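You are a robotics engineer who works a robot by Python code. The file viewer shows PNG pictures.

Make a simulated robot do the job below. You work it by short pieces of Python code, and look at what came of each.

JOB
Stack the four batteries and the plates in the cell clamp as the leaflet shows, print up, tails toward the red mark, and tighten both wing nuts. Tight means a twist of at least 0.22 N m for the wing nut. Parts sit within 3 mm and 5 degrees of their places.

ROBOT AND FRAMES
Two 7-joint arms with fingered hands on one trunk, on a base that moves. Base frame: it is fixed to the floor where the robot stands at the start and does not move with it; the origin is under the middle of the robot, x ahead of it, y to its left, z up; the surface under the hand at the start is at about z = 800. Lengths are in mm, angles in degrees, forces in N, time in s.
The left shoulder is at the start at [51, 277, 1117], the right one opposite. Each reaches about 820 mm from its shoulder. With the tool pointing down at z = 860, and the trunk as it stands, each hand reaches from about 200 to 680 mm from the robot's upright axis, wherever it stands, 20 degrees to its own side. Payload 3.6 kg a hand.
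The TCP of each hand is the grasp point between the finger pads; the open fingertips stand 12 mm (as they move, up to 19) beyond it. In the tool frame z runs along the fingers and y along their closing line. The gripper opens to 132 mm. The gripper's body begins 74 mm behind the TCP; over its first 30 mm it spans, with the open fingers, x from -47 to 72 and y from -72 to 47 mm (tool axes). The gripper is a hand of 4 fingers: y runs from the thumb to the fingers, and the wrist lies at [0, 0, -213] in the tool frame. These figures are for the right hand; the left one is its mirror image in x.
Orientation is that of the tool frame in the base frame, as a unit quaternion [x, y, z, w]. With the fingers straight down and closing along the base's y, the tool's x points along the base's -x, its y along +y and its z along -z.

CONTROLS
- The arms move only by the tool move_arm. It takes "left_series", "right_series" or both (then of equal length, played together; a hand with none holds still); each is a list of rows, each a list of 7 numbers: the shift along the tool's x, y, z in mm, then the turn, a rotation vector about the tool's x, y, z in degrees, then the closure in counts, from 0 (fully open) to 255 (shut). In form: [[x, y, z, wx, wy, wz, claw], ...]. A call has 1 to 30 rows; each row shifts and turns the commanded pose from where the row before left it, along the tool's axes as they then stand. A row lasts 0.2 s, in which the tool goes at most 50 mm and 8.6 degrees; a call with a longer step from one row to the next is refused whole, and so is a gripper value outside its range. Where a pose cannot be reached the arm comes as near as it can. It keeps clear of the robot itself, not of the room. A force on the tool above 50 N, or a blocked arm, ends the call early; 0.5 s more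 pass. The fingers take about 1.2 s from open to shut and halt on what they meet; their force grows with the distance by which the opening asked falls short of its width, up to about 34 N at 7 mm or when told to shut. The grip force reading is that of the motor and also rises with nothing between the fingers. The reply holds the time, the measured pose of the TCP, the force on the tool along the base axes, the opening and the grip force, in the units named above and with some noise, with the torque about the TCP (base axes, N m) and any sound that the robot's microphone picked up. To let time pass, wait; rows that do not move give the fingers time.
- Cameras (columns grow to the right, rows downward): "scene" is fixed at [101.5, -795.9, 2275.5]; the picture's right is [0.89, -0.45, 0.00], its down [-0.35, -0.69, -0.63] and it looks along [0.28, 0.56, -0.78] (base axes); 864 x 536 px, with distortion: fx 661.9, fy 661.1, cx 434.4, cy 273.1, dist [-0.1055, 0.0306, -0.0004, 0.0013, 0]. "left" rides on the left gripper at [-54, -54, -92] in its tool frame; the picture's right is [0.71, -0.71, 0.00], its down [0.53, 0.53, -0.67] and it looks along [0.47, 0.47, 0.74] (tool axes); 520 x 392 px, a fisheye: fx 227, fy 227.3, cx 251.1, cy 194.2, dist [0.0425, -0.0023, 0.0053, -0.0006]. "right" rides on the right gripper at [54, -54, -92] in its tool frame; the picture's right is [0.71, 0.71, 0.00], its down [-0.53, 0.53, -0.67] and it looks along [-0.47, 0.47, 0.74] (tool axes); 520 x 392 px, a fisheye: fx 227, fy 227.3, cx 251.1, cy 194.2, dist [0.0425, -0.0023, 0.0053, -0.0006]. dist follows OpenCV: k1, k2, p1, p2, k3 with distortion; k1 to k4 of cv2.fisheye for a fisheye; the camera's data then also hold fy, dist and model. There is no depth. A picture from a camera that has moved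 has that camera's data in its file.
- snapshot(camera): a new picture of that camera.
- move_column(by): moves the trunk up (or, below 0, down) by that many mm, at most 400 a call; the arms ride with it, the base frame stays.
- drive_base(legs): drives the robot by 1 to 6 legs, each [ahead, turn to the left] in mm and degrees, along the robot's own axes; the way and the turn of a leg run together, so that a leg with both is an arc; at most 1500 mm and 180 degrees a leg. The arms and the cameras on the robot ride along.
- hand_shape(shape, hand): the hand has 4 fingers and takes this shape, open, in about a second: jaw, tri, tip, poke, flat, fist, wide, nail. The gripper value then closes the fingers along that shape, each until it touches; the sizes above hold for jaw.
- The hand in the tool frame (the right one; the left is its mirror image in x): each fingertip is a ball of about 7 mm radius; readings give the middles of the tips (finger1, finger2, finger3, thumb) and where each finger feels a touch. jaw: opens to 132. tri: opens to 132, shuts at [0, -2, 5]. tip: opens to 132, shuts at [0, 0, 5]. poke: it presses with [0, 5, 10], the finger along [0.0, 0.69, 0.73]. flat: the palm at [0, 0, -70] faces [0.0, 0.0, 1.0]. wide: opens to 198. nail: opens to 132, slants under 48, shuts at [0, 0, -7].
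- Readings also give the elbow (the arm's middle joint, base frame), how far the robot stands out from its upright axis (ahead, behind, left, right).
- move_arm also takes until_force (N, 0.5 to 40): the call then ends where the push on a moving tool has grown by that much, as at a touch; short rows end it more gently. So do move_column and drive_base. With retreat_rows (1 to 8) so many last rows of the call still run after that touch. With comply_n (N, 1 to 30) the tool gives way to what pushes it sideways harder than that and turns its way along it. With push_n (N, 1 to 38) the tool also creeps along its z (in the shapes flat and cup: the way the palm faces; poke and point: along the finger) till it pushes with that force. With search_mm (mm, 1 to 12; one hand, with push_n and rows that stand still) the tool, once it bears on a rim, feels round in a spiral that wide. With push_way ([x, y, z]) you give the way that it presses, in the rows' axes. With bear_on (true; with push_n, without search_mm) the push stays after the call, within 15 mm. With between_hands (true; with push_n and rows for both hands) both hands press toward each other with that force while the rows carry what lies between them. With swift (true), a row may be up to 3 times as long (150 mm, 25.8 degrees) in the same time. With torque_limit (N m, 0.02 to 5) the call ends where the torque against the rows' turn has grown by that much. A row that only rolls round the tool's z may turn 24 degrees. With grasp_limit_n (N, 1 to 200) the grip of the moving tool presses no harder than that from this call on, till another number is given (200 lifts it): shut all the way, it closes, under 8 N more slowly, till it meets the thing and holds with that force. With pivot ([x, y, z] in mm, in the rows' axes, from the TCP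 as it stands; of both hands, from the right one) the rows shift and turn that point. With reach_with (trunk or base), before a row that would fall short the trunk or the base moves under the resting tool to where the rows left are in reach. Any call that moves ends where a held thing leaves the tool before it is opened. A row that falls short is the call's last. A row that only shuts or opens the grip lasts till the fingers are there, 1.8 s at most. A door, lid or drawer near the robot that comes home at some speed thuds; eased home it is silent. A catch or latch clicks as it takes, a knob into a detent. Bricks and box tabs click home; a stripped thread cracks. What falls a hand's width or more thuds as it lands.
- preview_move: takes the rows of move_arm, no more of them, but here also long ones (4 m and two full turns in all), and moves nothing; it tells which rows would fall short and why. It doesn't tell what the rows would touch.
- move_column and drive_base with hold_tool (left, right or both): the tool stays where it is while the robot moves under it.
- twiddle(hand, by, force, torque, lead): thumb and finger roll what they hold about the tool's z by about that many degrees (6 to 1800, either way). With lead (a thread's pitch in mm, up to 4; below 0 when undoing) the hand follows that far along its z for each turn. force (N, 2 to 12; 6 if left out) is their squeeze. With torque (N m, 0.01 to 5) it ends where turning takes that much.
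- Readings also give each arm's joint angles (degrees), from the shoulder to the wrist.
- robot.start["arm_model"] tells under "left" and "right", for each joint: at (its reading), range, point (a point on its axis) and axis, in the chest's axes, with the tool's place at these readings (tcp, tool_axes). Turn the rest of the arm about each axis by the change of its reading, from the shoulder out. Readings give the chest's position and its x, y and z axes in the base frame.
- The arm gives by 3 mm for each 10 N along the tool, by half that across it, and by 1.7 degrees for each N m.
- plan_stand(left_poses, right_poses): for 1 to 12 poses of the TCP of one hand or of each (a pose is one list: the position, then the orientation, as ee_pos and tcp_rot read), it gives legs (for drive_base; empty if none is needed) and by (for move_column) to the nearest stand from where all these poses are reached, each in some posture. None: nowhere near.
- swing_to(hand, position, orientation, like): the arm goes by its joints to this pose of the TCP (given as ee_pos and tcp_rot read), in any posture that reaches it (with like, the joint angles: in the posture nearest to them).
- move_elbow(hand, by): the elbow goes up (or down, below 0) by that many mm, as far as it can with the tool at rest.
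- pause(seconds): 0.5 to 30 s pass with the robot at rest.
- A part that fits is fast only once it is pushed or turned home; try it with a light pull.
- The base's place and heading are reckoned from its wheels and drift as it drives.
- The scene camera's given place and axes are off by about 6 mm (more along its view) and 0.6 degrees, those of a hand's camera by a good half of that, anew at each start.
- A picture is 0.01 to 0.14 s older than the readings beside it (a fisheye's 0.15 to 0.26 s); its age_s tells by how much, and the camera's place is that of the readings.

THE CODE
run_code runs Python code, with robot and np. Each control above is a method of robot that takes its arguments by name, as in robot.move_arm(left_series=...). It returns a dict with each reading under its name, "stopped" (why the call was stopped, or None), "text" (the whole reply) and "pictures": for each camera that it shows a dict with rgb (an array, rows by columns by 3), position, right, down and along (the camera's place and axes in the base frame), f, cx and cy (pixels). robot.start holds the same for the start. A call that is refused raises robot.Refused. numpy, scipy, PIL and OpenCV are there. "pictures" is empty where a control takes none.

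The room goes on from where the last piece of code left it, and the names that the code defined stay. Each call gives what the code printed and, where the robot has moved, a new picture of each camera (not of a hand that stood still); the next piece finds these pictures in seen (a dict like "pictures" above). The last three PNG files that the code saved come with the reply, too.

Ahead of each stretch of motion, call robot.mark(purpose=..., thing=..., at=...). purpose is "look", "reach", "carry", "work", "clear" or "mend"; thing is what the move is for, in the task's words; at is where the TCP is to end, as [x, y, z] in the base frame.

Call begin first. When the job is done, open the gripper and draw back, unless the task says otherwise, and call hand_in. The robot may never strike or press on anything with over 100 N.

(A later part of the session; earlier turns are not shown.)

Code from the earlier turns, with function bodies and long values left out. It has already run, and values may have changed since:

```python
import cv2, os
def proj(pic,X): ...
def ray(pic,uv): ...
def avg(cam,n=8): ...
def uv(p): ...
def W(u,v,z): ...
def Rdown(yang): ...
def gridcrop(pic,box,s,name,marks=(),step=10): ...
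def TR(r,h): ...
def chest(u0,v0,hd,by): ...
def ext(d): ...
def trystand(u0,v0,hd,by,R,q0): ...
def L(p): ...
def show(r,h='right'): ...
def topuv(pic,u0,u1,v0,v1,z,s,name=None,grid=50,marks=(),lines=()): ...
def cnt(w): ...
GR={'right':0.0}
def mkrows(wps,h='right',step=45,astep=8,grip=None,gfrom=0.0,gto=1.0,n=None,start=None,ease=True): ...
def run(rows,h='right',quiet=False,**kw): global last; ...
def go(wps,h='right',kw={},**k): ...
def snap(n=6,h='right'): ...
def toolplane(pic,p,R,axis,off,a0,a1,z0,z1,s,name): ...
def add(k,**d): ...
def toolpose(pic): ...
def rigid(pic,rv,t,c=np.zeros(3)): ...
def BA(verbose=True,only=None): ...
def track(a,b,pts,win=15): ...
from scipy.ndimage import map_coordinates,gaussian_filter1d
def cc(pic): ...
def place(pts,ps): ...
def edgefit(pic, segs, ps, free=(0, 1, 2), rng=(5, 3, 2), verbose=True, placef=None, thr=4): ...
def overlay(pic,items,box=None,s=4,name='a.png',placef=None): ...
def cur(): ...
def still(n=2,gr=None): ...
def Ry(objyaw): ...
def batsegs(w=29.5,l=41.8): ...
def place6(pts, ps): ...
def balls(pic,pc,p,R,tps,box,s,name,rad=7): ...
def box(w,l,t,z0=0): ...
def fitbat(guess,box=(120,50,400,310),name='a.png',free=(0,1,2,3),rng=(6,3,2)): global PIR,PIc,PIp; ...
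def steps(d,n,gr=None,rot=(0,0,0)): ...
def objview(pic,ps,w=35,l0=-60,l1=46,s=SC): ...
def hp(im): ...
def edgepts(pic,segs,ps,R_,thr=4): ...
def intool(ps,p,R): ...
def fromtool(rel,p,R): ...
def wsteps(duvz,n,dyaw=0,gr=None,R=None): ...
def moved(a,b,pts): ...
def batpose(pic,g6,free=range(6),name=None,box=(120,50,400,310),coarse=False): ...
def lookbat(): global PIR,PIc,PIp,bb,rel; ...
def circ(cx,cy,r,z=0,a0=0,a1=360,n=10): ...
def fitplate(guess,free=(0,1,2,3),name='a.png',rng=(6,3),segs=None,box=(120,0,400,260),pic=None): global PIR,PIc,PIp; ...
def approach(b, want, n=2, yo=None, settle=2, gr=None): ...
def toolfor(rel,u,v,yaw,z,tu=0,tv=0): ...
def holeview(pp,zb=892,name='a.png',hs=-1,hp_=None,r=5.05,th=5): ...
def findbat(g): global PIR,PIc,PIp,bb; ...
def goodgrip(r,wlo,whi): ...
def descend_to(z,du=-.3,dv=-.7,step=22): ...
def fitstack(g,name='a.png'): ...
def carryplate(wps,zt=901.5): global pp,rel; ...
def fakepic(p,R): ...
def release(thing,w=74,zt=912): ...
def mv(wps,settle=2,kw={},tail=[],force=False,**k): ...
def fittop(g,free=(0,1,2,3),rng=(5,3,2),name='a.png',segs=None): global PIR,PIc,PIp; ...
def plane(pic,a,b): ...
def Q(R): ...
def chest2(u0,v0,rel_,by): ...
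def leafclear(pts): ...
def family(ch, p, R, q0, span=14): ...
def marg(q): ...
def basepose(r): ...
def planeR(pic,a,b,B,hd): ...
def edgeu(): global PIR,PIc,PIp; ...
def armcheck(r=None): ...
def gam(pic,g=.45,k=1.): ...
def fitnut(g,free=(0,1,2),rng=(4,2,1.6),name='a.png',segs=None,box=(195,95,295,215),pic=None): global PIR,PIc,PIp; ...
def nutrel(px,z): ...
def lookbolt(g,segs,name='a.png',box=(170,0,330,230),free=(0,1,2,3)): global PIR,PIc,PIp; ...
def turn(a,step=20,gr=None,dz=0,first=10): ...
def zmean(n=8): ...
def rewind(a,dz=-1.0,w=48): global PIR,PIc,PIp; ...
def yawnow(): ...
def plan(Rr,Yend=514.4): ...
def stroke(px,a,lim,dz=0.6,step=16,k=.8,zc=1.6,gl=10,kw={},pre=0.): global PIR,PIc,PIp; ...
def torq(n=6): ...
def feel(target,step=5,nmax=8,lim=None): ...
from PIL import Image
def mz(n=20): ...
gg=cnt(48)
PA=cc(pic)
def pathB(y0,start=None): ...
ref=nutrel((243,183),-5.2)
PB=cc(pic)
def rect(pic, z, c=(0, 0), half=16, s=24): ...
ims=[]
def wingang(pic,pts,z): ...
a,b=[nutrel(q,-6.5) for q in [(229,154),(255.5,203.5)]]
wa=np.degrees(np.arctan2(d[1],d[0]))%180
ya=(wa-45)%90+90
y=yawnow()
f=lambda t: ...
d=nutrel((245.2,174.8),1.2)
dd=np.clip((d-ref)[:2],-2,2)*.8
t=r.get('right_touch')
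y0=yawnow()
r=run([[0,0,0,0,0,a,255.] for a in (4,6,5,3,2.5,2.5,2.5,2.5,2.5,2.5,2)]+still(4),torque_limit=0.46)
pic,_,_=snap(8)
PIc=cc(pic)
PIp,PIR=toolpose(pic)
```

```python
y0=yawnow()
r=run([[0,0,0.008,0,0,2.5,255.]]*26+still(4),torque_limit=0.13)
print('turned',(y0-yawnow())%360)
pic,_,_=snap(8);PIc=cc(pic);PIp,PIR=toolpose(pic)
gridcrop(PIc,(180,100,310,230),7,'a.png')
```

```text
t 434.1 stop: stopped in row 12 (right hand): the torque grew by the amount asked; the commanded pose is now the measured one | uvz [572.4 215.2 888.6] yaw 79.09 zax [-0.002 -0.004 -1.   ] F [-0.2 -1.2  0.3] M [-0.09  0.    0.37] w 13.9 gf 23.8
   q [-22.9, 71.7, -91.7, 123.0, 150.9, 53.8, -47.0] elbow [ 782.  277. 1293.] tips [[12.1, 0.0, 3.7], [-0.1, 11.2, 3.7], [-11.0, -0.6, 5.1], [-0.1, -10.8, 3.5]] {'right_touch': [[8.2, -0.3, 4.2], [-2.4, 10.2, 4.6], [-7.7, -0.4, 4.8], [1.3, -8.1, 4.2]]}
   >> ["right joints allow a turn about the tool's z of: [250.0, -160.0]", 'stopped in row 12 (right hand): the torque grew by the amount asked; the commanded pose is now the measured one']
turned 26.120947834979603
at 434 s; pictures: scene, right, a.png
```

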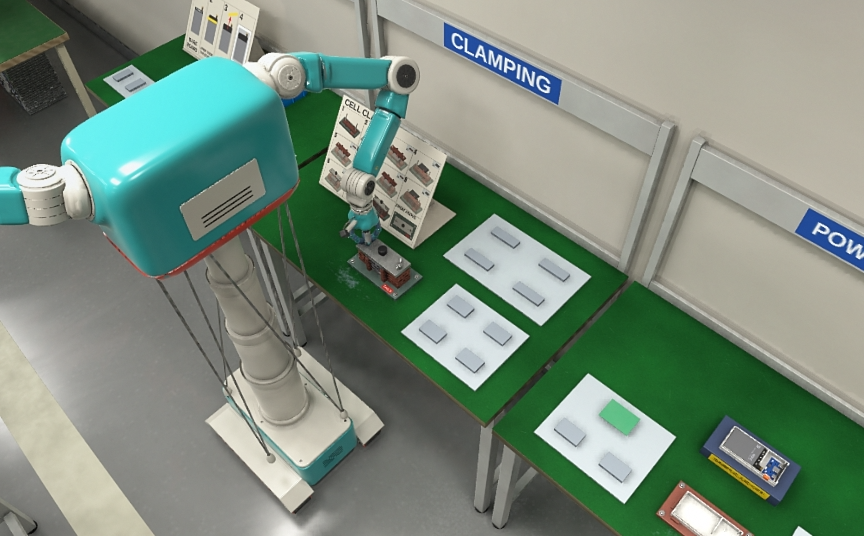

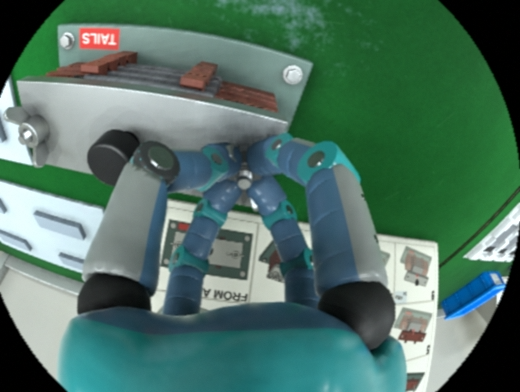

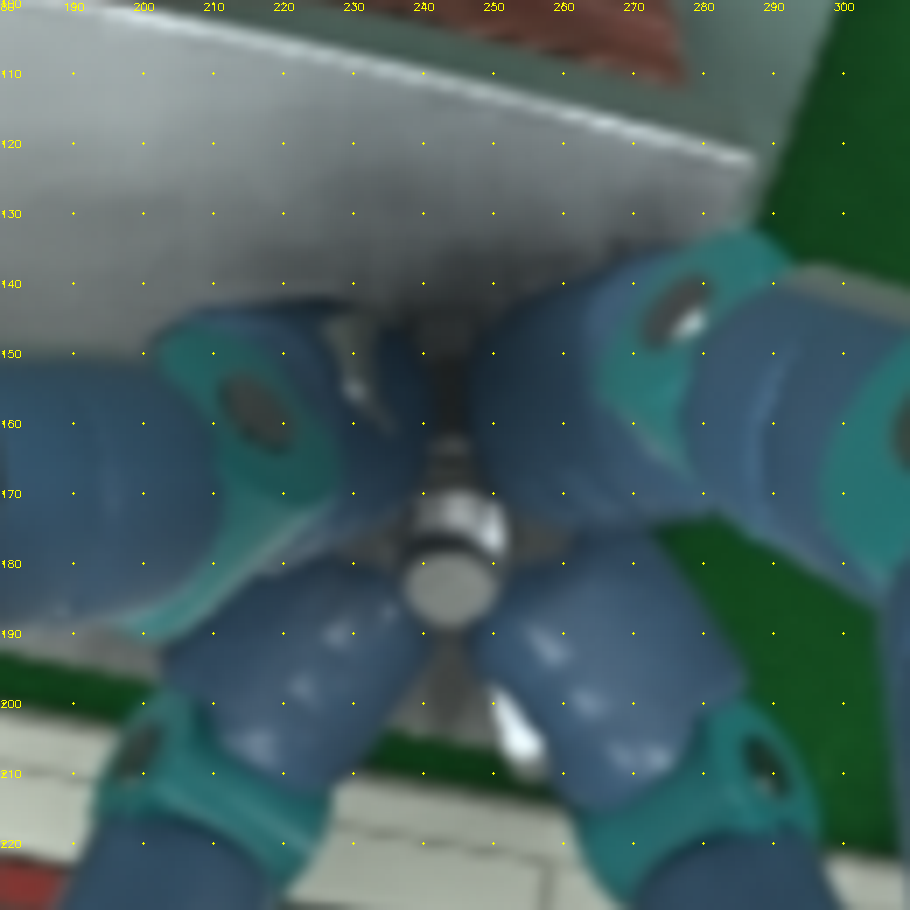

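```python
r=feel(0.50,step=2.5,nmax=4)
print(yawnow(), r['right_force'],r['right_moment'],uv(np.array(r['right_ee_pos'])).round(1))
pic,_,_=snap(8);PIc=cc(pic);PIp,PIR=toolpose(pic);PA2=PIc
gridcrop(PIc,(180,100,310,230),7,'a.png')
```

```text
[(2.5, 0.82, 14.0, 23.7)]
77.39055172162779 [-0.8, -1.7, 0.5] [-0.13, -0.01, 0.82] [572.3 214.6 889.5]
at 435 s; pictures: scene, a.png
```

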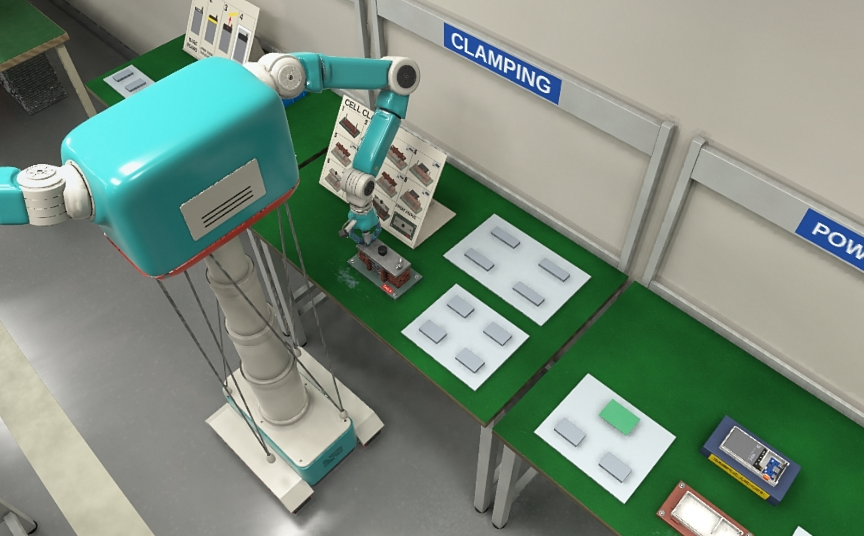

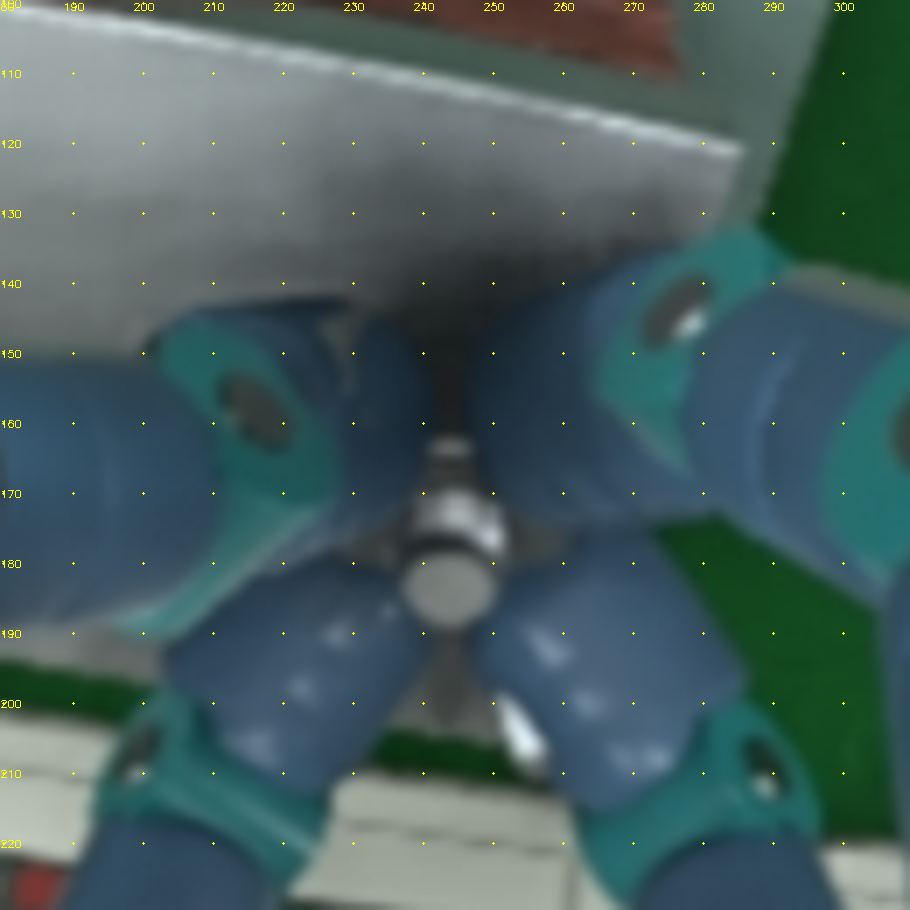

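```python
robot.mark(purpose='reach',thing='near wing nut',at=[float(x) for x in W(572.3,83.5,893)])
r=run(still(1,gg),quiet=True);assert r['right_grip_width']>40
pic,_,_=snap(8);PA3=cc(pic);Image.fromarray(PA3['rgb']).resize((1560,1176),Image.BICUBIC).save('b.png')
y=yawnow();ya=90.8
f=lambda t:Rdown(y+(ya-y)*t)
r=mv([(W(572.4,214,912),f(.1)),(W(572.4,187,928),f(.35)),(W(572.4,112,928),f(.7)),(W(572.3,84,912),f(.9)),(W(572.3,82.5,892.5),f(1))],step=22)
armcheck()
pic,_,_=snap(8);PIc=cc(pic);PIp,PIR=toolpose(pic);print(uv(PIp).round(2),yawnow())
gridcrop(PIc,(180,100,310,230),7,'a.png')
```

```text
>> ["right joints allow a turn about the tool's z of: [250.0, -160.0]"]
t 439.3 stop: None | uvz [573.2  83.5 892.2] yaw 90.46 zax [-0.004 -0.001 -1.   ] F [0.2 0.5 0. ] M [ 0.01 -0.03  0.  ] w 47.3 gf 0.1
   q [-36.2, 64.5, -96.5, 106.2, 126.8, 54.0, -41.2] elbow [ 757.  213. 1293.] tips [[28.9, -0.6, 5.4], [0.0, 31.3, 4.9], [-31.0, -0.3, 5.1], [0.0, -30.4, 5.2]] {}
   >> ["right joints allow a turn about the tool's z of: [230.0, -150.0]"]
   cam-derived [572.5  82.6 891.5] 90.51
q [-36.2  64.5 -96.5 106.2 126.8  54.  -41.2] elbow [ 757.  213. 1289.] leaflet clearance 190 chest z 1399.7
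[572.48  82.59 891.47] 90.50633387811799
at 439 s; pictures: scene, right, b.png, a.png
```

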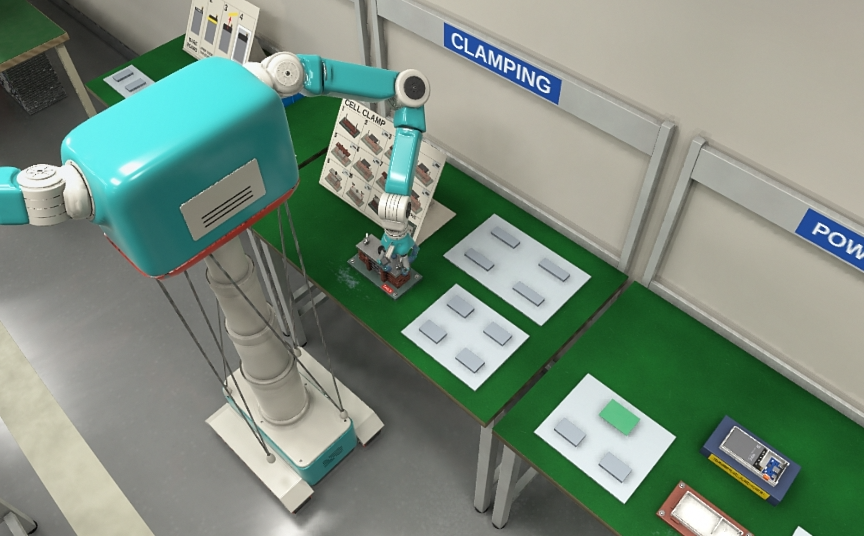

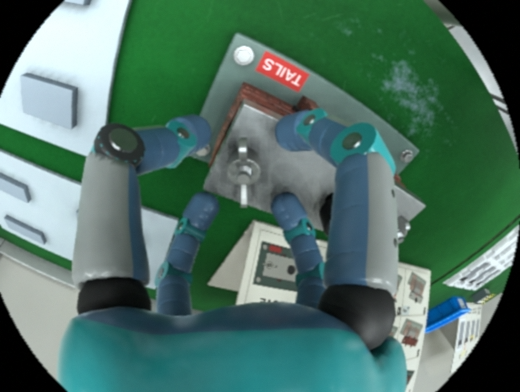

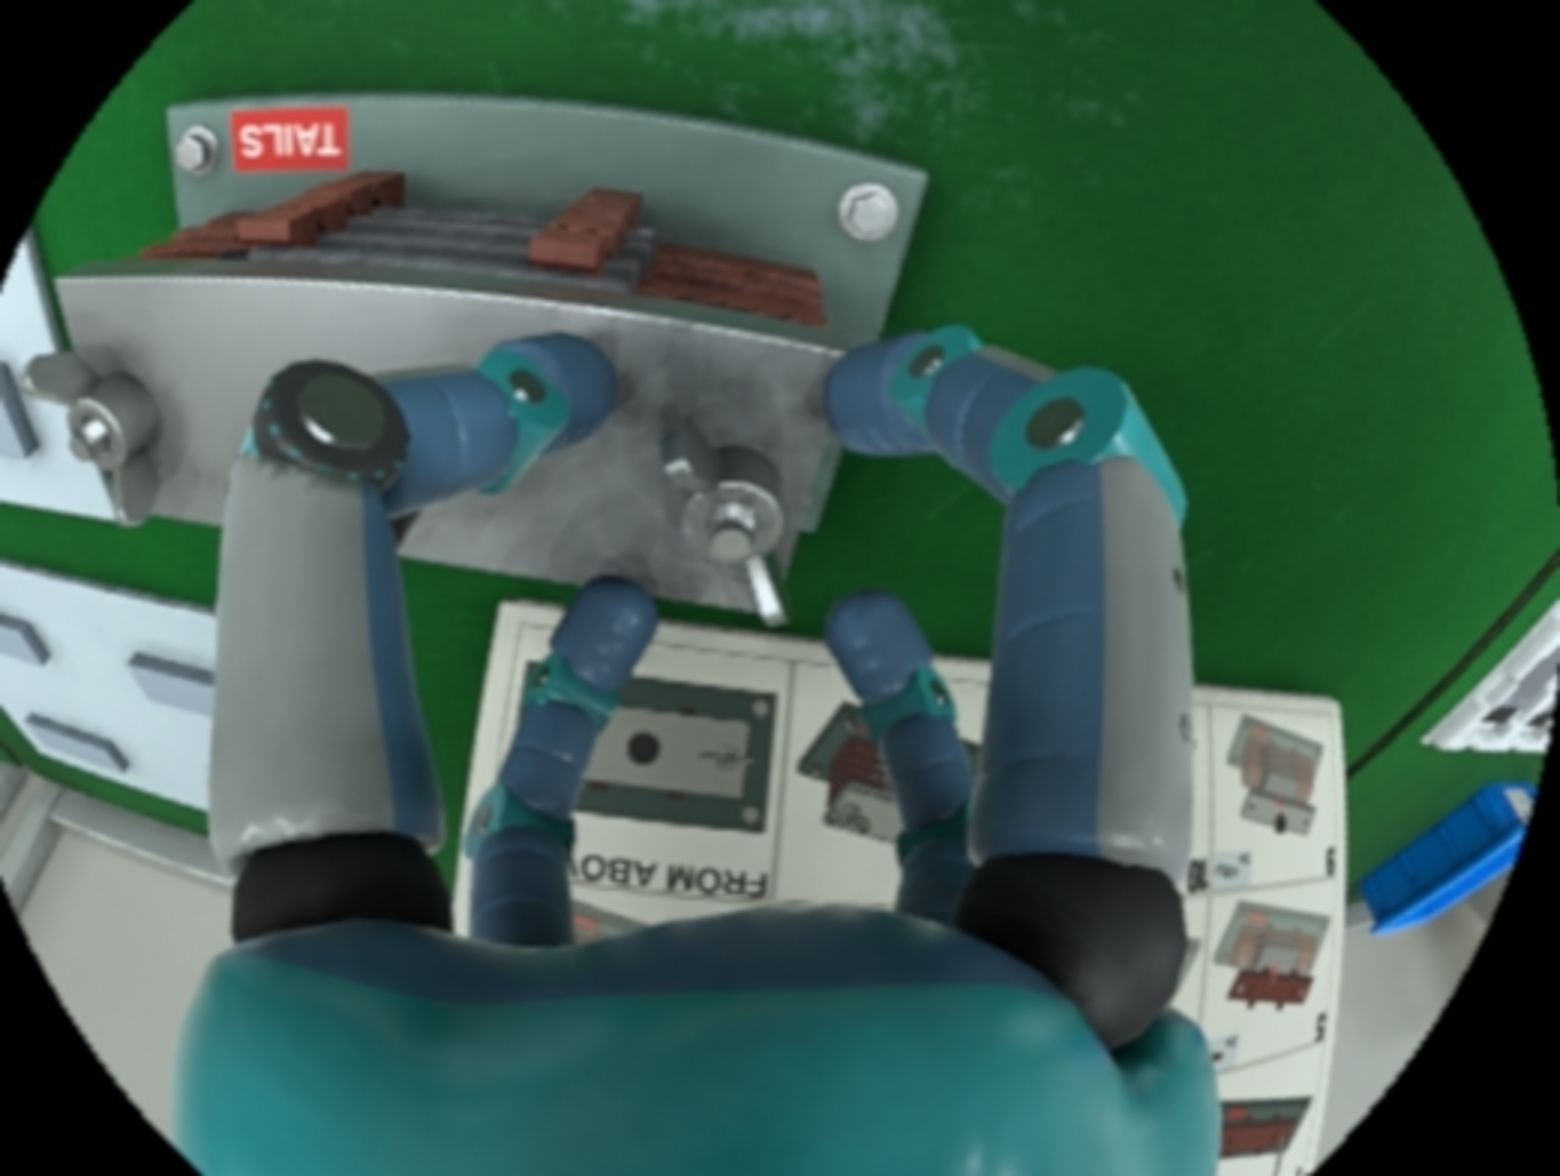

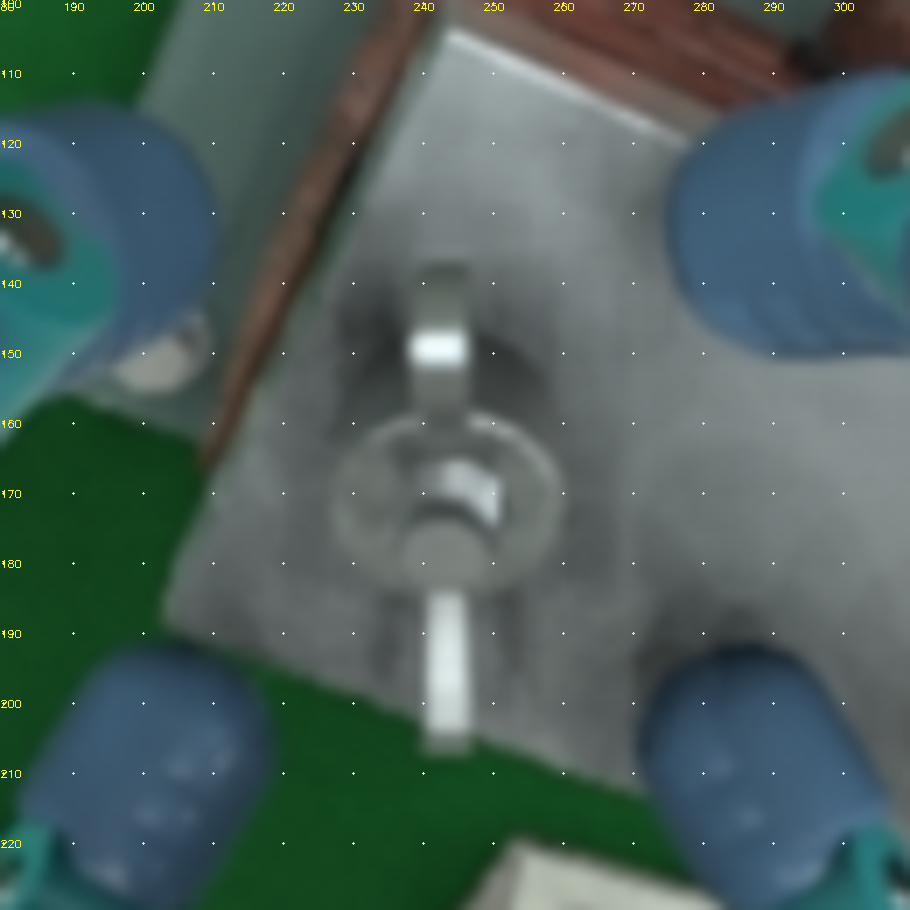

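```python
d=nutrel((243.2,179),-2.3);dd=np.clip((d-ref)[:2],-2,2)*.8;print(dd)
robot.mark(purpose='work',thing='near wing nut',at=[float(x) for x in W(572.3,83.5,889.5)])
r=run(steps([dd[0],dd[1],2.4],1)+still(1,255)+still(1,255),grasp_limit_n=24)
t=r.get('right_touch');assert t and sum(x is not None for x in t)>=3 and r['right_grip_width']<17
y0=yawnow()
r=run([[0,0,0,0,0,a,255.] for a in (4,6,5,3,2,1.5)]+still(2),torque_limit=0.55)
print('turned',round((y0-yawnow())%360,1))
for i in range(4):
    m=r['right_moment'][2]
    if m>=0.68: break
    s=float(np.clip((0.78-m)/0.18,1,3))
    r=run([[0,0,0,0,0,s/2,255.]]*2+still(1),quiet=True)
    print(round(s,1),'turned',round((y0-yawnow())%360,1),r['right_moment'],r['right_force'])
    if 'sound' in r['text'] or 'crack' in r['text']: print(r['text']);break
pic,_,_=snap(8);PIc=cc(pic);PIp,PIR=toolpose(pic)
gridcrop(PIc,(180,100,310,230),7,'a.png')
```

```text
[ 0.08657713 -0.0633942 ]
t 441.7 stop: None | uvz [569.4  82.1 889.5] yaw 90.8 zax [-0.011 -0.001 -1.   ] F [-3.6 -2.6  0.6] M [ 0.05 -0.05  0.01] w 10.6 gf 24.5
   q [-36.0, 64.0, -96.6, 105.7, 127.0, 53.6, -41.5] elbow [ 754.  213. 1288.] tips [[9.2, -0.1, 2.7], [0.0, 14.5, 4.8], [-12.4, 0.0, 5.5], [-0.9, -9.0, 3.6]] {'right_touch': [[5.4, 1.1, 3.9], [-1.1, 9.4, 4.4], [-9.6, 0.8, 5.1], [-1.1, -6.9, 3.1]]}
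   >> ["right joints allow a turn about the tool's z of: [230.0, -150.0]"]
t 444.2 stop: None | uvz [572.6  82.5 889.6] yaw 70.08 zax [-0.01  -0.001 -1.   ] F [-4.9 -1.8 -0.2] M [-0.02  0.05  0.33] w 10.8 gf 23.4
   q [-39.5, 64.5, -91.6, 105.9, 126.7, 51.1, -22.9] elbow [ 755.  204. 1295.] tips [[11.3, 0.7, 5.6], [0.2, 12.7, 4.4], [-12.1, -0.1, 3.8], [0.1, -10.0, 5.1]] {'right_touch': [[7.5, -0.2, 3.6], [0.3, 8.9, 5.2], [-8.3, 0.1, 4.2], [0.7, -8.5, 5.2]]}
   >> ["right joints allow a turn about the tool's z of: [210.0, -170.0]"]
turned 20.9
   >> ["right joints allow a turn about the tool's z of: [210.0, -180.0]"]
2.5 turned 23.1 [-0.07, 0.04, 0.47] [-1.4, -3.1, -0.2]
   >> ["right joints allow a turn about the tool's z of: [210.0, -180.0]"]
1.7 turned 24.5 [-0.03, 0.07, 0.68] [-3.3, -3.3, 0.5]
at 446 s; pictures: scene, right, a.png
```

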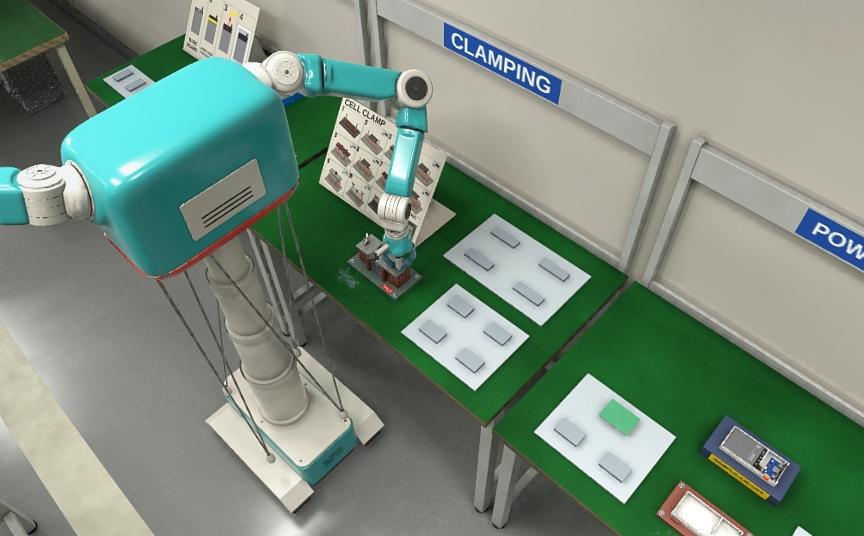

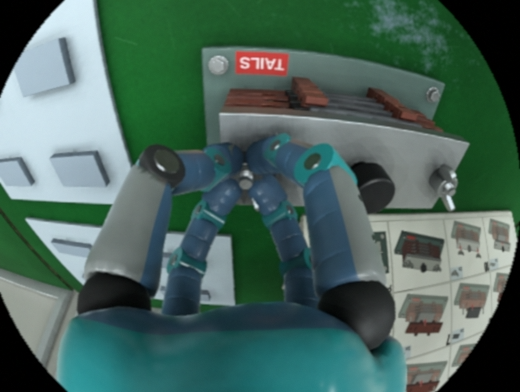

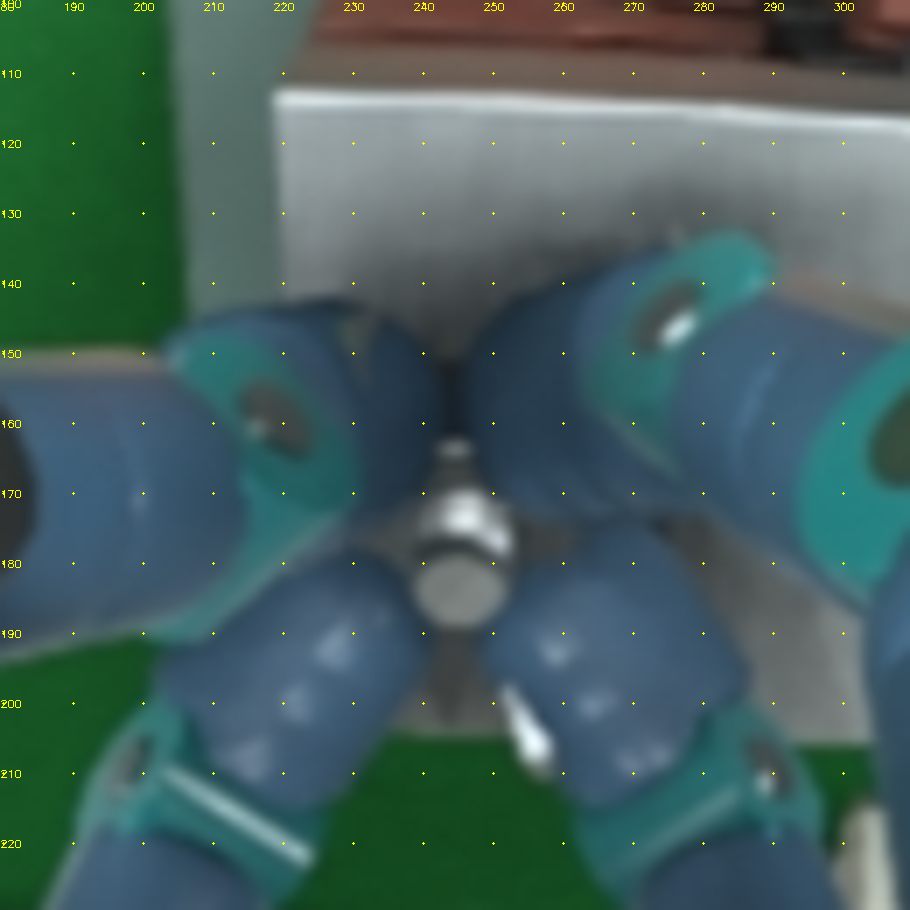

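```python
r=run([[0,0,0,0,0,0.4,255.]]*2+still(2))
print(round((y0-yawnow())%360,1))
print([l for l in r['text'].split('\n') if not l.startswith(('left_',))])
```

```text
t 447.7 stop: None | uvz [572.7  81.9 889.2] yaw 65.88 zax [-0.008 -0.002 -1.   ] F [-2.3 -2.8 -0.2] M [-0.05 -0.    0.76] w 10.9 gf 24.4
   q [-40.3, 64.4, -90.5, 105.8, 126.6, 50.6, -19.1] elbow [ 754.  203. 1297.] tips [[11.1, 0.2, 4.7], [0.2, 12.7, 4.4], [-11.1, -0.3, 4.2], [0.1, -10.0, 5.1]] {'right_touch': [[7.6, -0.2, 4.1], [-1.1, 11.6, 5.8], [-7.5, 0.5, 3.8], [2.7, -10.3, 7.4]]}
   >> ["right joints allow a turn about the tool's z of: [210.0, -180.0]"]
25.1
['time_s: 447.7', 'right_ee_pos: [513.0, 267.5, 889.2]', 'right_tcp_rot: [0.209, 0.978, -0.003, -0.003]', 'right_force: [-1.2, -3.4, -0.2]', 'right_mean force: [-1.59, -2.93, -0.1]', 'right_moment: [-0.05, -0.02, 0.76]', 'right_grip_width: 10.9', 'right_gripper_force: 24.4', 'right_shape: jaw', 'right_fingertips: [[11.1, 0.2, 4.7], [0.2, 12.7, 4.4], [-11.1, -0.3, 4.2], [0.1, -10.0, 5.1]]', 'right_touch: [[7.6, -0.2, 4.1], [-1.1, 11.6, 5.8], [-7.5, 0.5, 3.8], [2.7, -10.3, 7.4]]', 'right_joint angles: [-40.3, 64.4, -90.5, 105.8, 126.6, 50.6, -19.1]', 'right_elbow: [643.9, 441.8, 1296.9]', "right joints allow a turn about the tool's z of: [210.0, -180.0]", 'trunk travel left (down, up): [-677.0, -1.0]', 'robot x, y, heading: [88.8, 389.0, 110.6]', 'stands out: [507.0, 309.0, 580.0, 607.0]', 'chest position: [93.0, 387.5, 1401.1]', 'chest axes: [[-0.3493, 0.937, 0.0011], [-0.937, -0.3493, 0.0], [0.0003, -0.001, 1.0]]']
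at 448 s; pictures: scene
```

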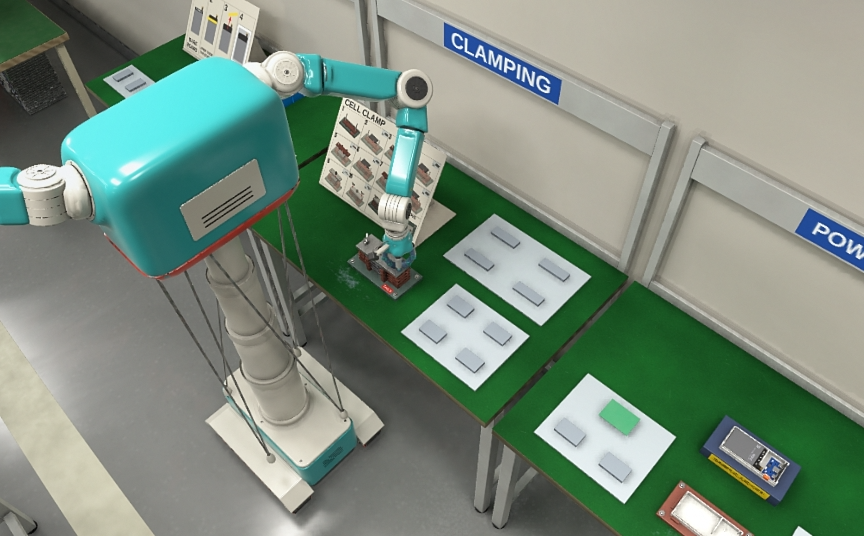

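```python
end=W(465,135,945)
wp=[(W(571,83.5,920),Rdown(65.9)),(W(535,98,942),Rdown(65.9)),(end,Rdown(65.9))]
GRs=GR['right'];GR['right']=gg
rows=mkrows(wp,start=cur(),step=26,grip=0.,gfrom=.35,gto=1.0);GR['right']=GRs
t=robot.preview_move(right_series=still(1,gg)+rows+still(2,0.))['text'];print(len(rows),t[:400])
assert t.startswith('every row is in reach')
robot.mark(purpose='clear',thing='cell clamp',at=[float(x) for x in end])
r=run(still(1,gg),quiet=True);assert r['right_grip_width']>40
r=run(rows+still(2,0.));armcheck()
pic,_,_=snap(16);PF=cc(pic)
x=proj(PF,np.array([W(572,149.5,850)]))[0];print(x)
gridcrop(PF,(int(x[0]-110),int(x[1]-75),int(x[0]+110),int(x[1]+75)),7,'a.png',step=1000)
Sf=avg('scene',12);Image.fromarray(Sf['rgb']).crop((300,170,640,420)).resize((1360,1000),Image.BICUBIC).save('b.png')
```

```text
7 every row is in reach
right fingertips at the last pose, as now bent (base frame): [[384.0, 292.0, 942.0], [399.0, 298.0, 941.0], [404.0, 282.0, 942.0], [390.0, 278.0, 941.0]]
   >> ["right joints allow a turn about the tool's z of: [210.0, -180.0]"]
t 451.1 stop: None | uvz [465.9 138.8 946.9] yaw 64.35 zax [ 0.006 -0.002 -1.   ] F [-0.  -0.7 -0.2] M [-0.01  0.    0.  ] w 131.2 gf 0.1
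   q [-41.2, 57.4, -91.8, 126.6, 136.5, 71.4, -40.2] elbow [ 726.  179. 1274.] tips [[72.2, 0.1, 4.7], [0.1, 72.4, 5.3], [-73.7, 0.6, 5.3], [-0.2, -72.2, 4.8]] {}
   >> ["right joints allow a turn about the tool's z of: [230.0, -170.0]"]
q [-41.2  57.4 -91.8 126.6 136.5  71.4 -40.2] elbow [ 729.  181. 1273.] leaflet clearance 226 chest z 1398.7
[256.40821353 196.87502787]
at 451 s; pictures: scene, right, a.png, b.png
```

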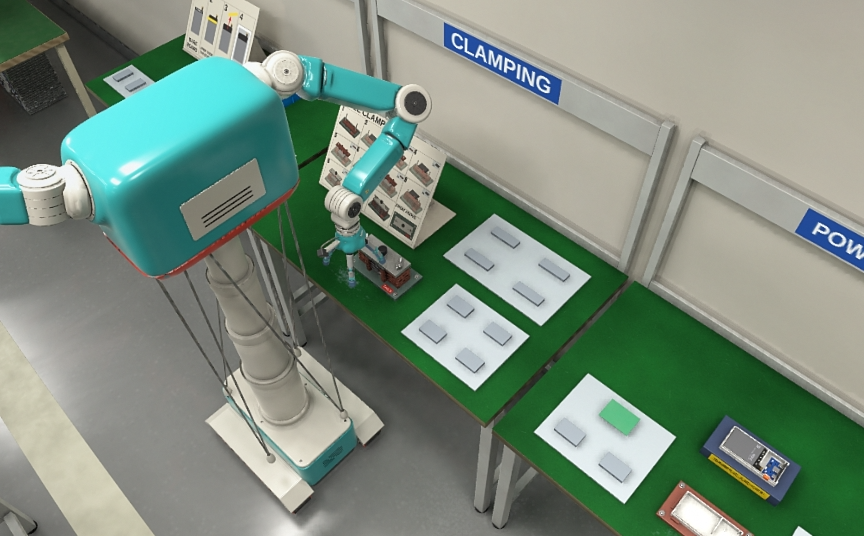

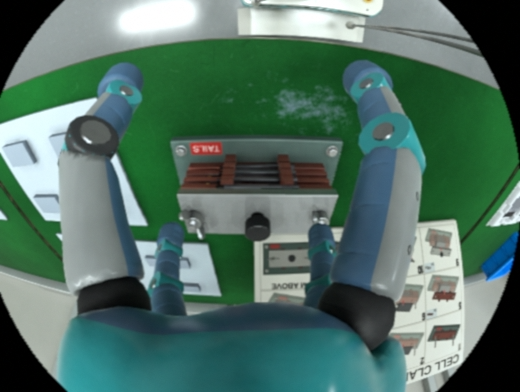

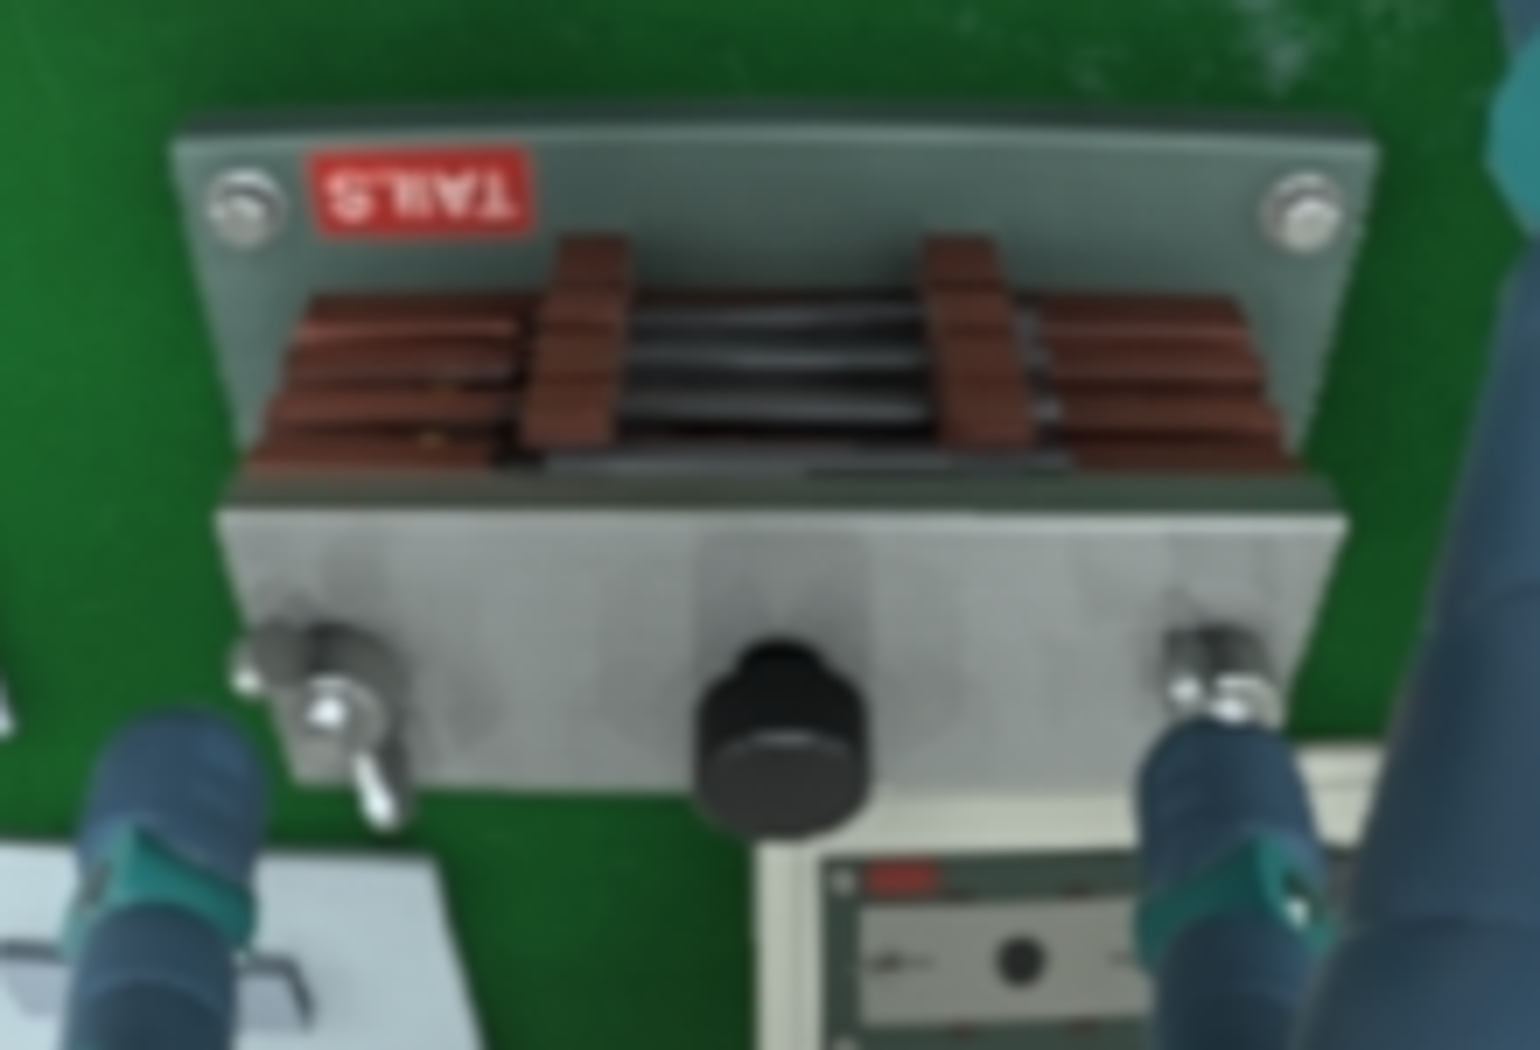

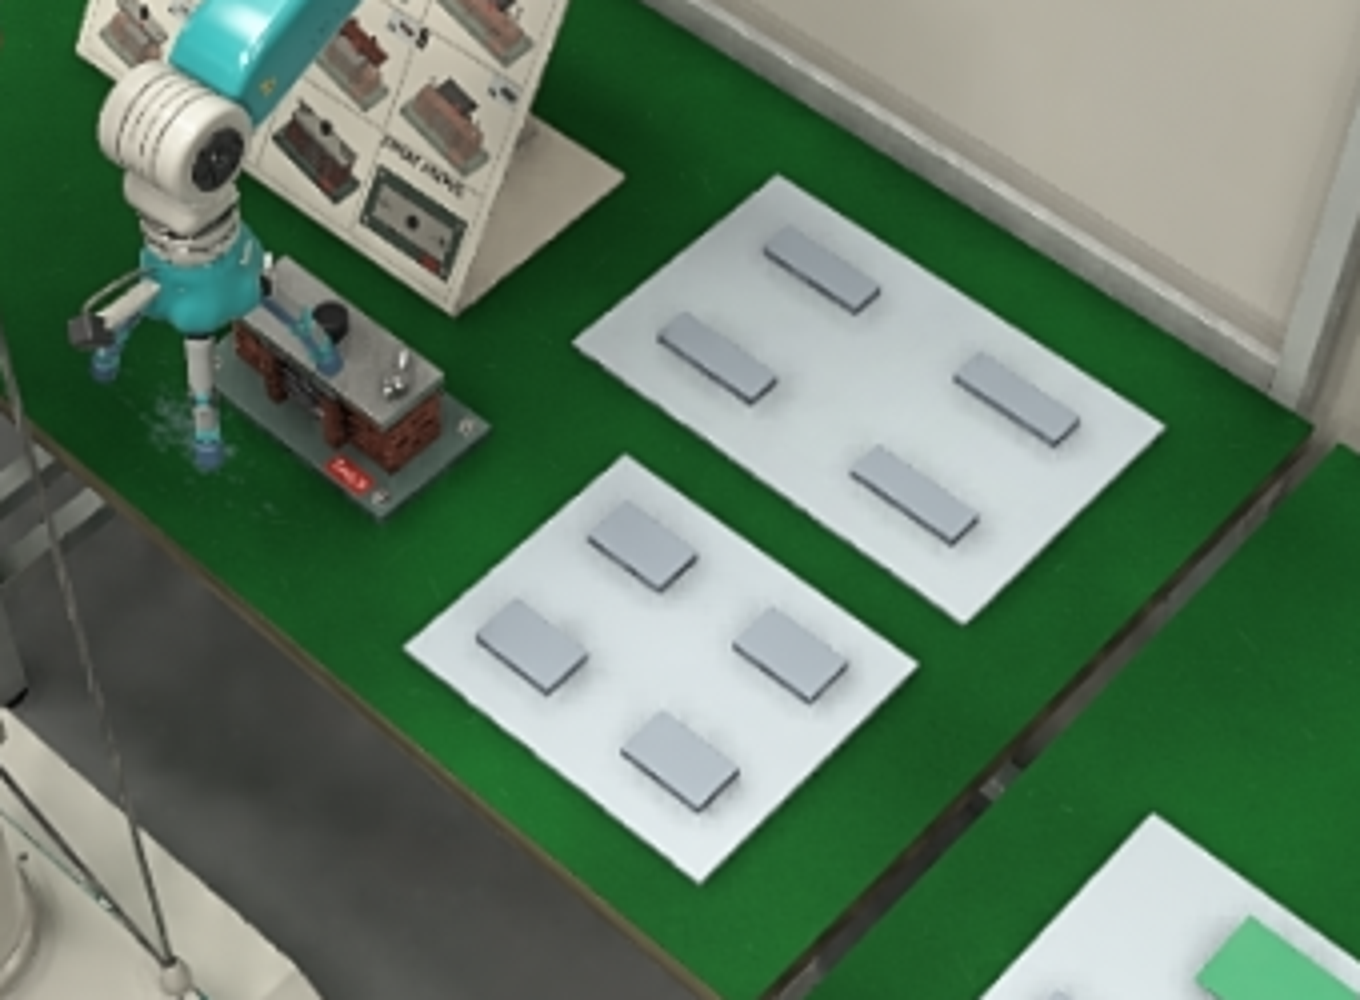

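```python
box0=np.array([int(x[0]-110),int(x[1]-75)])
def hit_u(cp,u):
    px=box0+np.array(cp)/7.-.5;v=ray(PF,np.array([px]))[0];c=np.asarray(PF['position'])
    a=uv(c);b=uv(c+v*100)-a;return (a+b*(u-a[0])/b[0]).round(1)
print('base corners',hit_u((172,142),517.3),hit_u((1380,150),517.3))
print('top plate corners',hit_u((216,513),542.7),hit_u((1348,522),542.7))
for i,cp in enumerate([(1032,318),(1046,358),(1059,408),(1071,460)]): print('battery',i+1,'far end',hit_u(cp,547.))
for i,cp in enumerate([(520,325),(522,362),(514,410),(492,460)]): print('battery',i+1,'tail end',hit_u(cp,547.))
print('lugs',hit_u((557,238),538),hit_u((997,238),538),hit_u((522,442),538),hit_u((1035,445),538))
ps=edgefit(PF,[((55.2,-95,-12),(55.2,95,-12))]+[((-55.2,-95,0),(-55.2,95,0))],(572.4,149.5,0,815),free=(0,),verbose=False) if False else None
im=Image.fromarray(PF['rgb']).crop((175,145,340,205)).rotate(180).resize((1650,600),Image.LANCZOS)
a=np.clip((np.array(im).astype(float)/255)**.7*300,0,255).astype(np.uint8);Image.fromarray(a).save('a.png')
```

```text
base corners [517.3  52.7 817.1] [517.3 246.9 817.8]
top plate corners [542.7  71.1 877.4] [542.7 228.5 878.9]
battery 1 far end [547.  191.2 825.2]
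battery 2 far end [547.  191.8 836.1]
battery 3 far end [547.  191.9 848.8]
battery 4 far end [547.  191.9 860.9]
battery 1 tail end [547.  108.3 827.6]
battery 2 tail end [547.  109.7 837.6]
battery 3 tail end [547.  109.8 849.6]
battery 4 tail end [547.  107.8 861.2]
lugs [538.  113.8 815.8] [538.  185.8 815.3] [538.  113.7 868. ] [538.  184.3 868.4]
at 451 s; pictures: a.png
```

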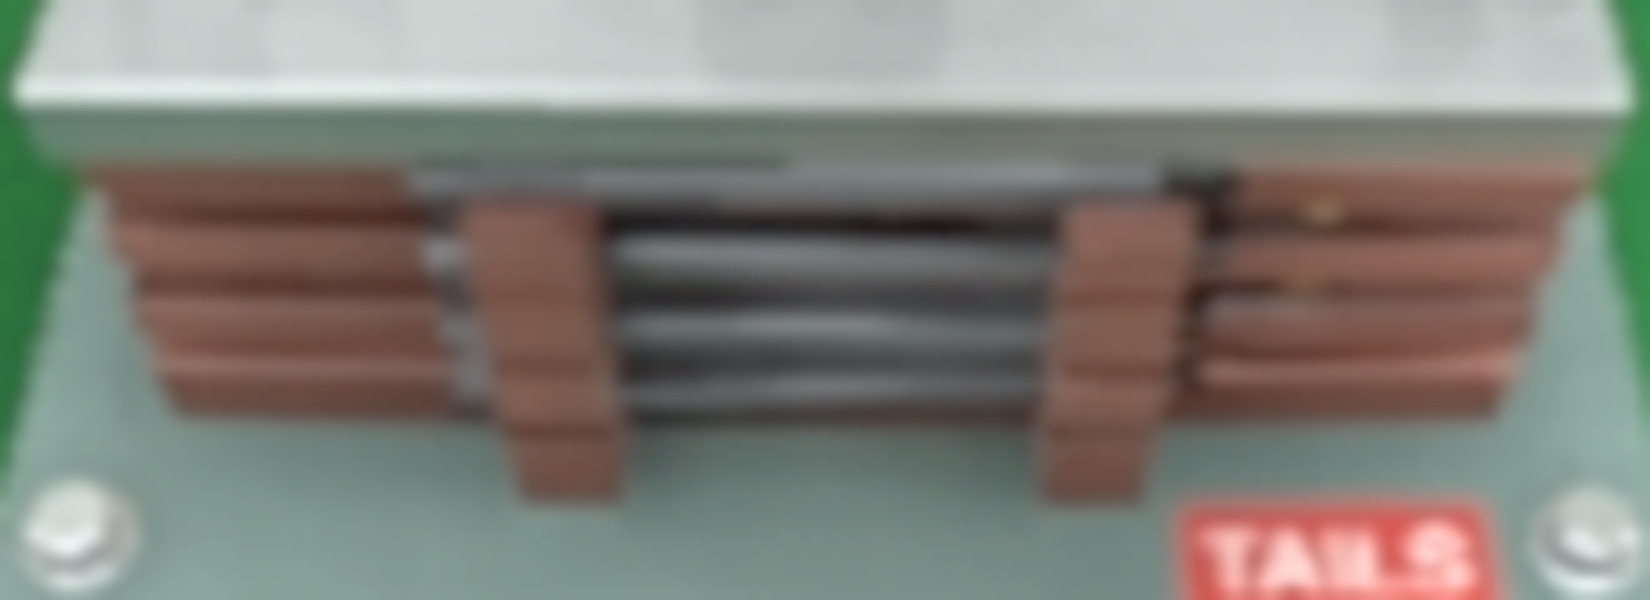

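Request:
hand_in()

```text
Handed in.
```

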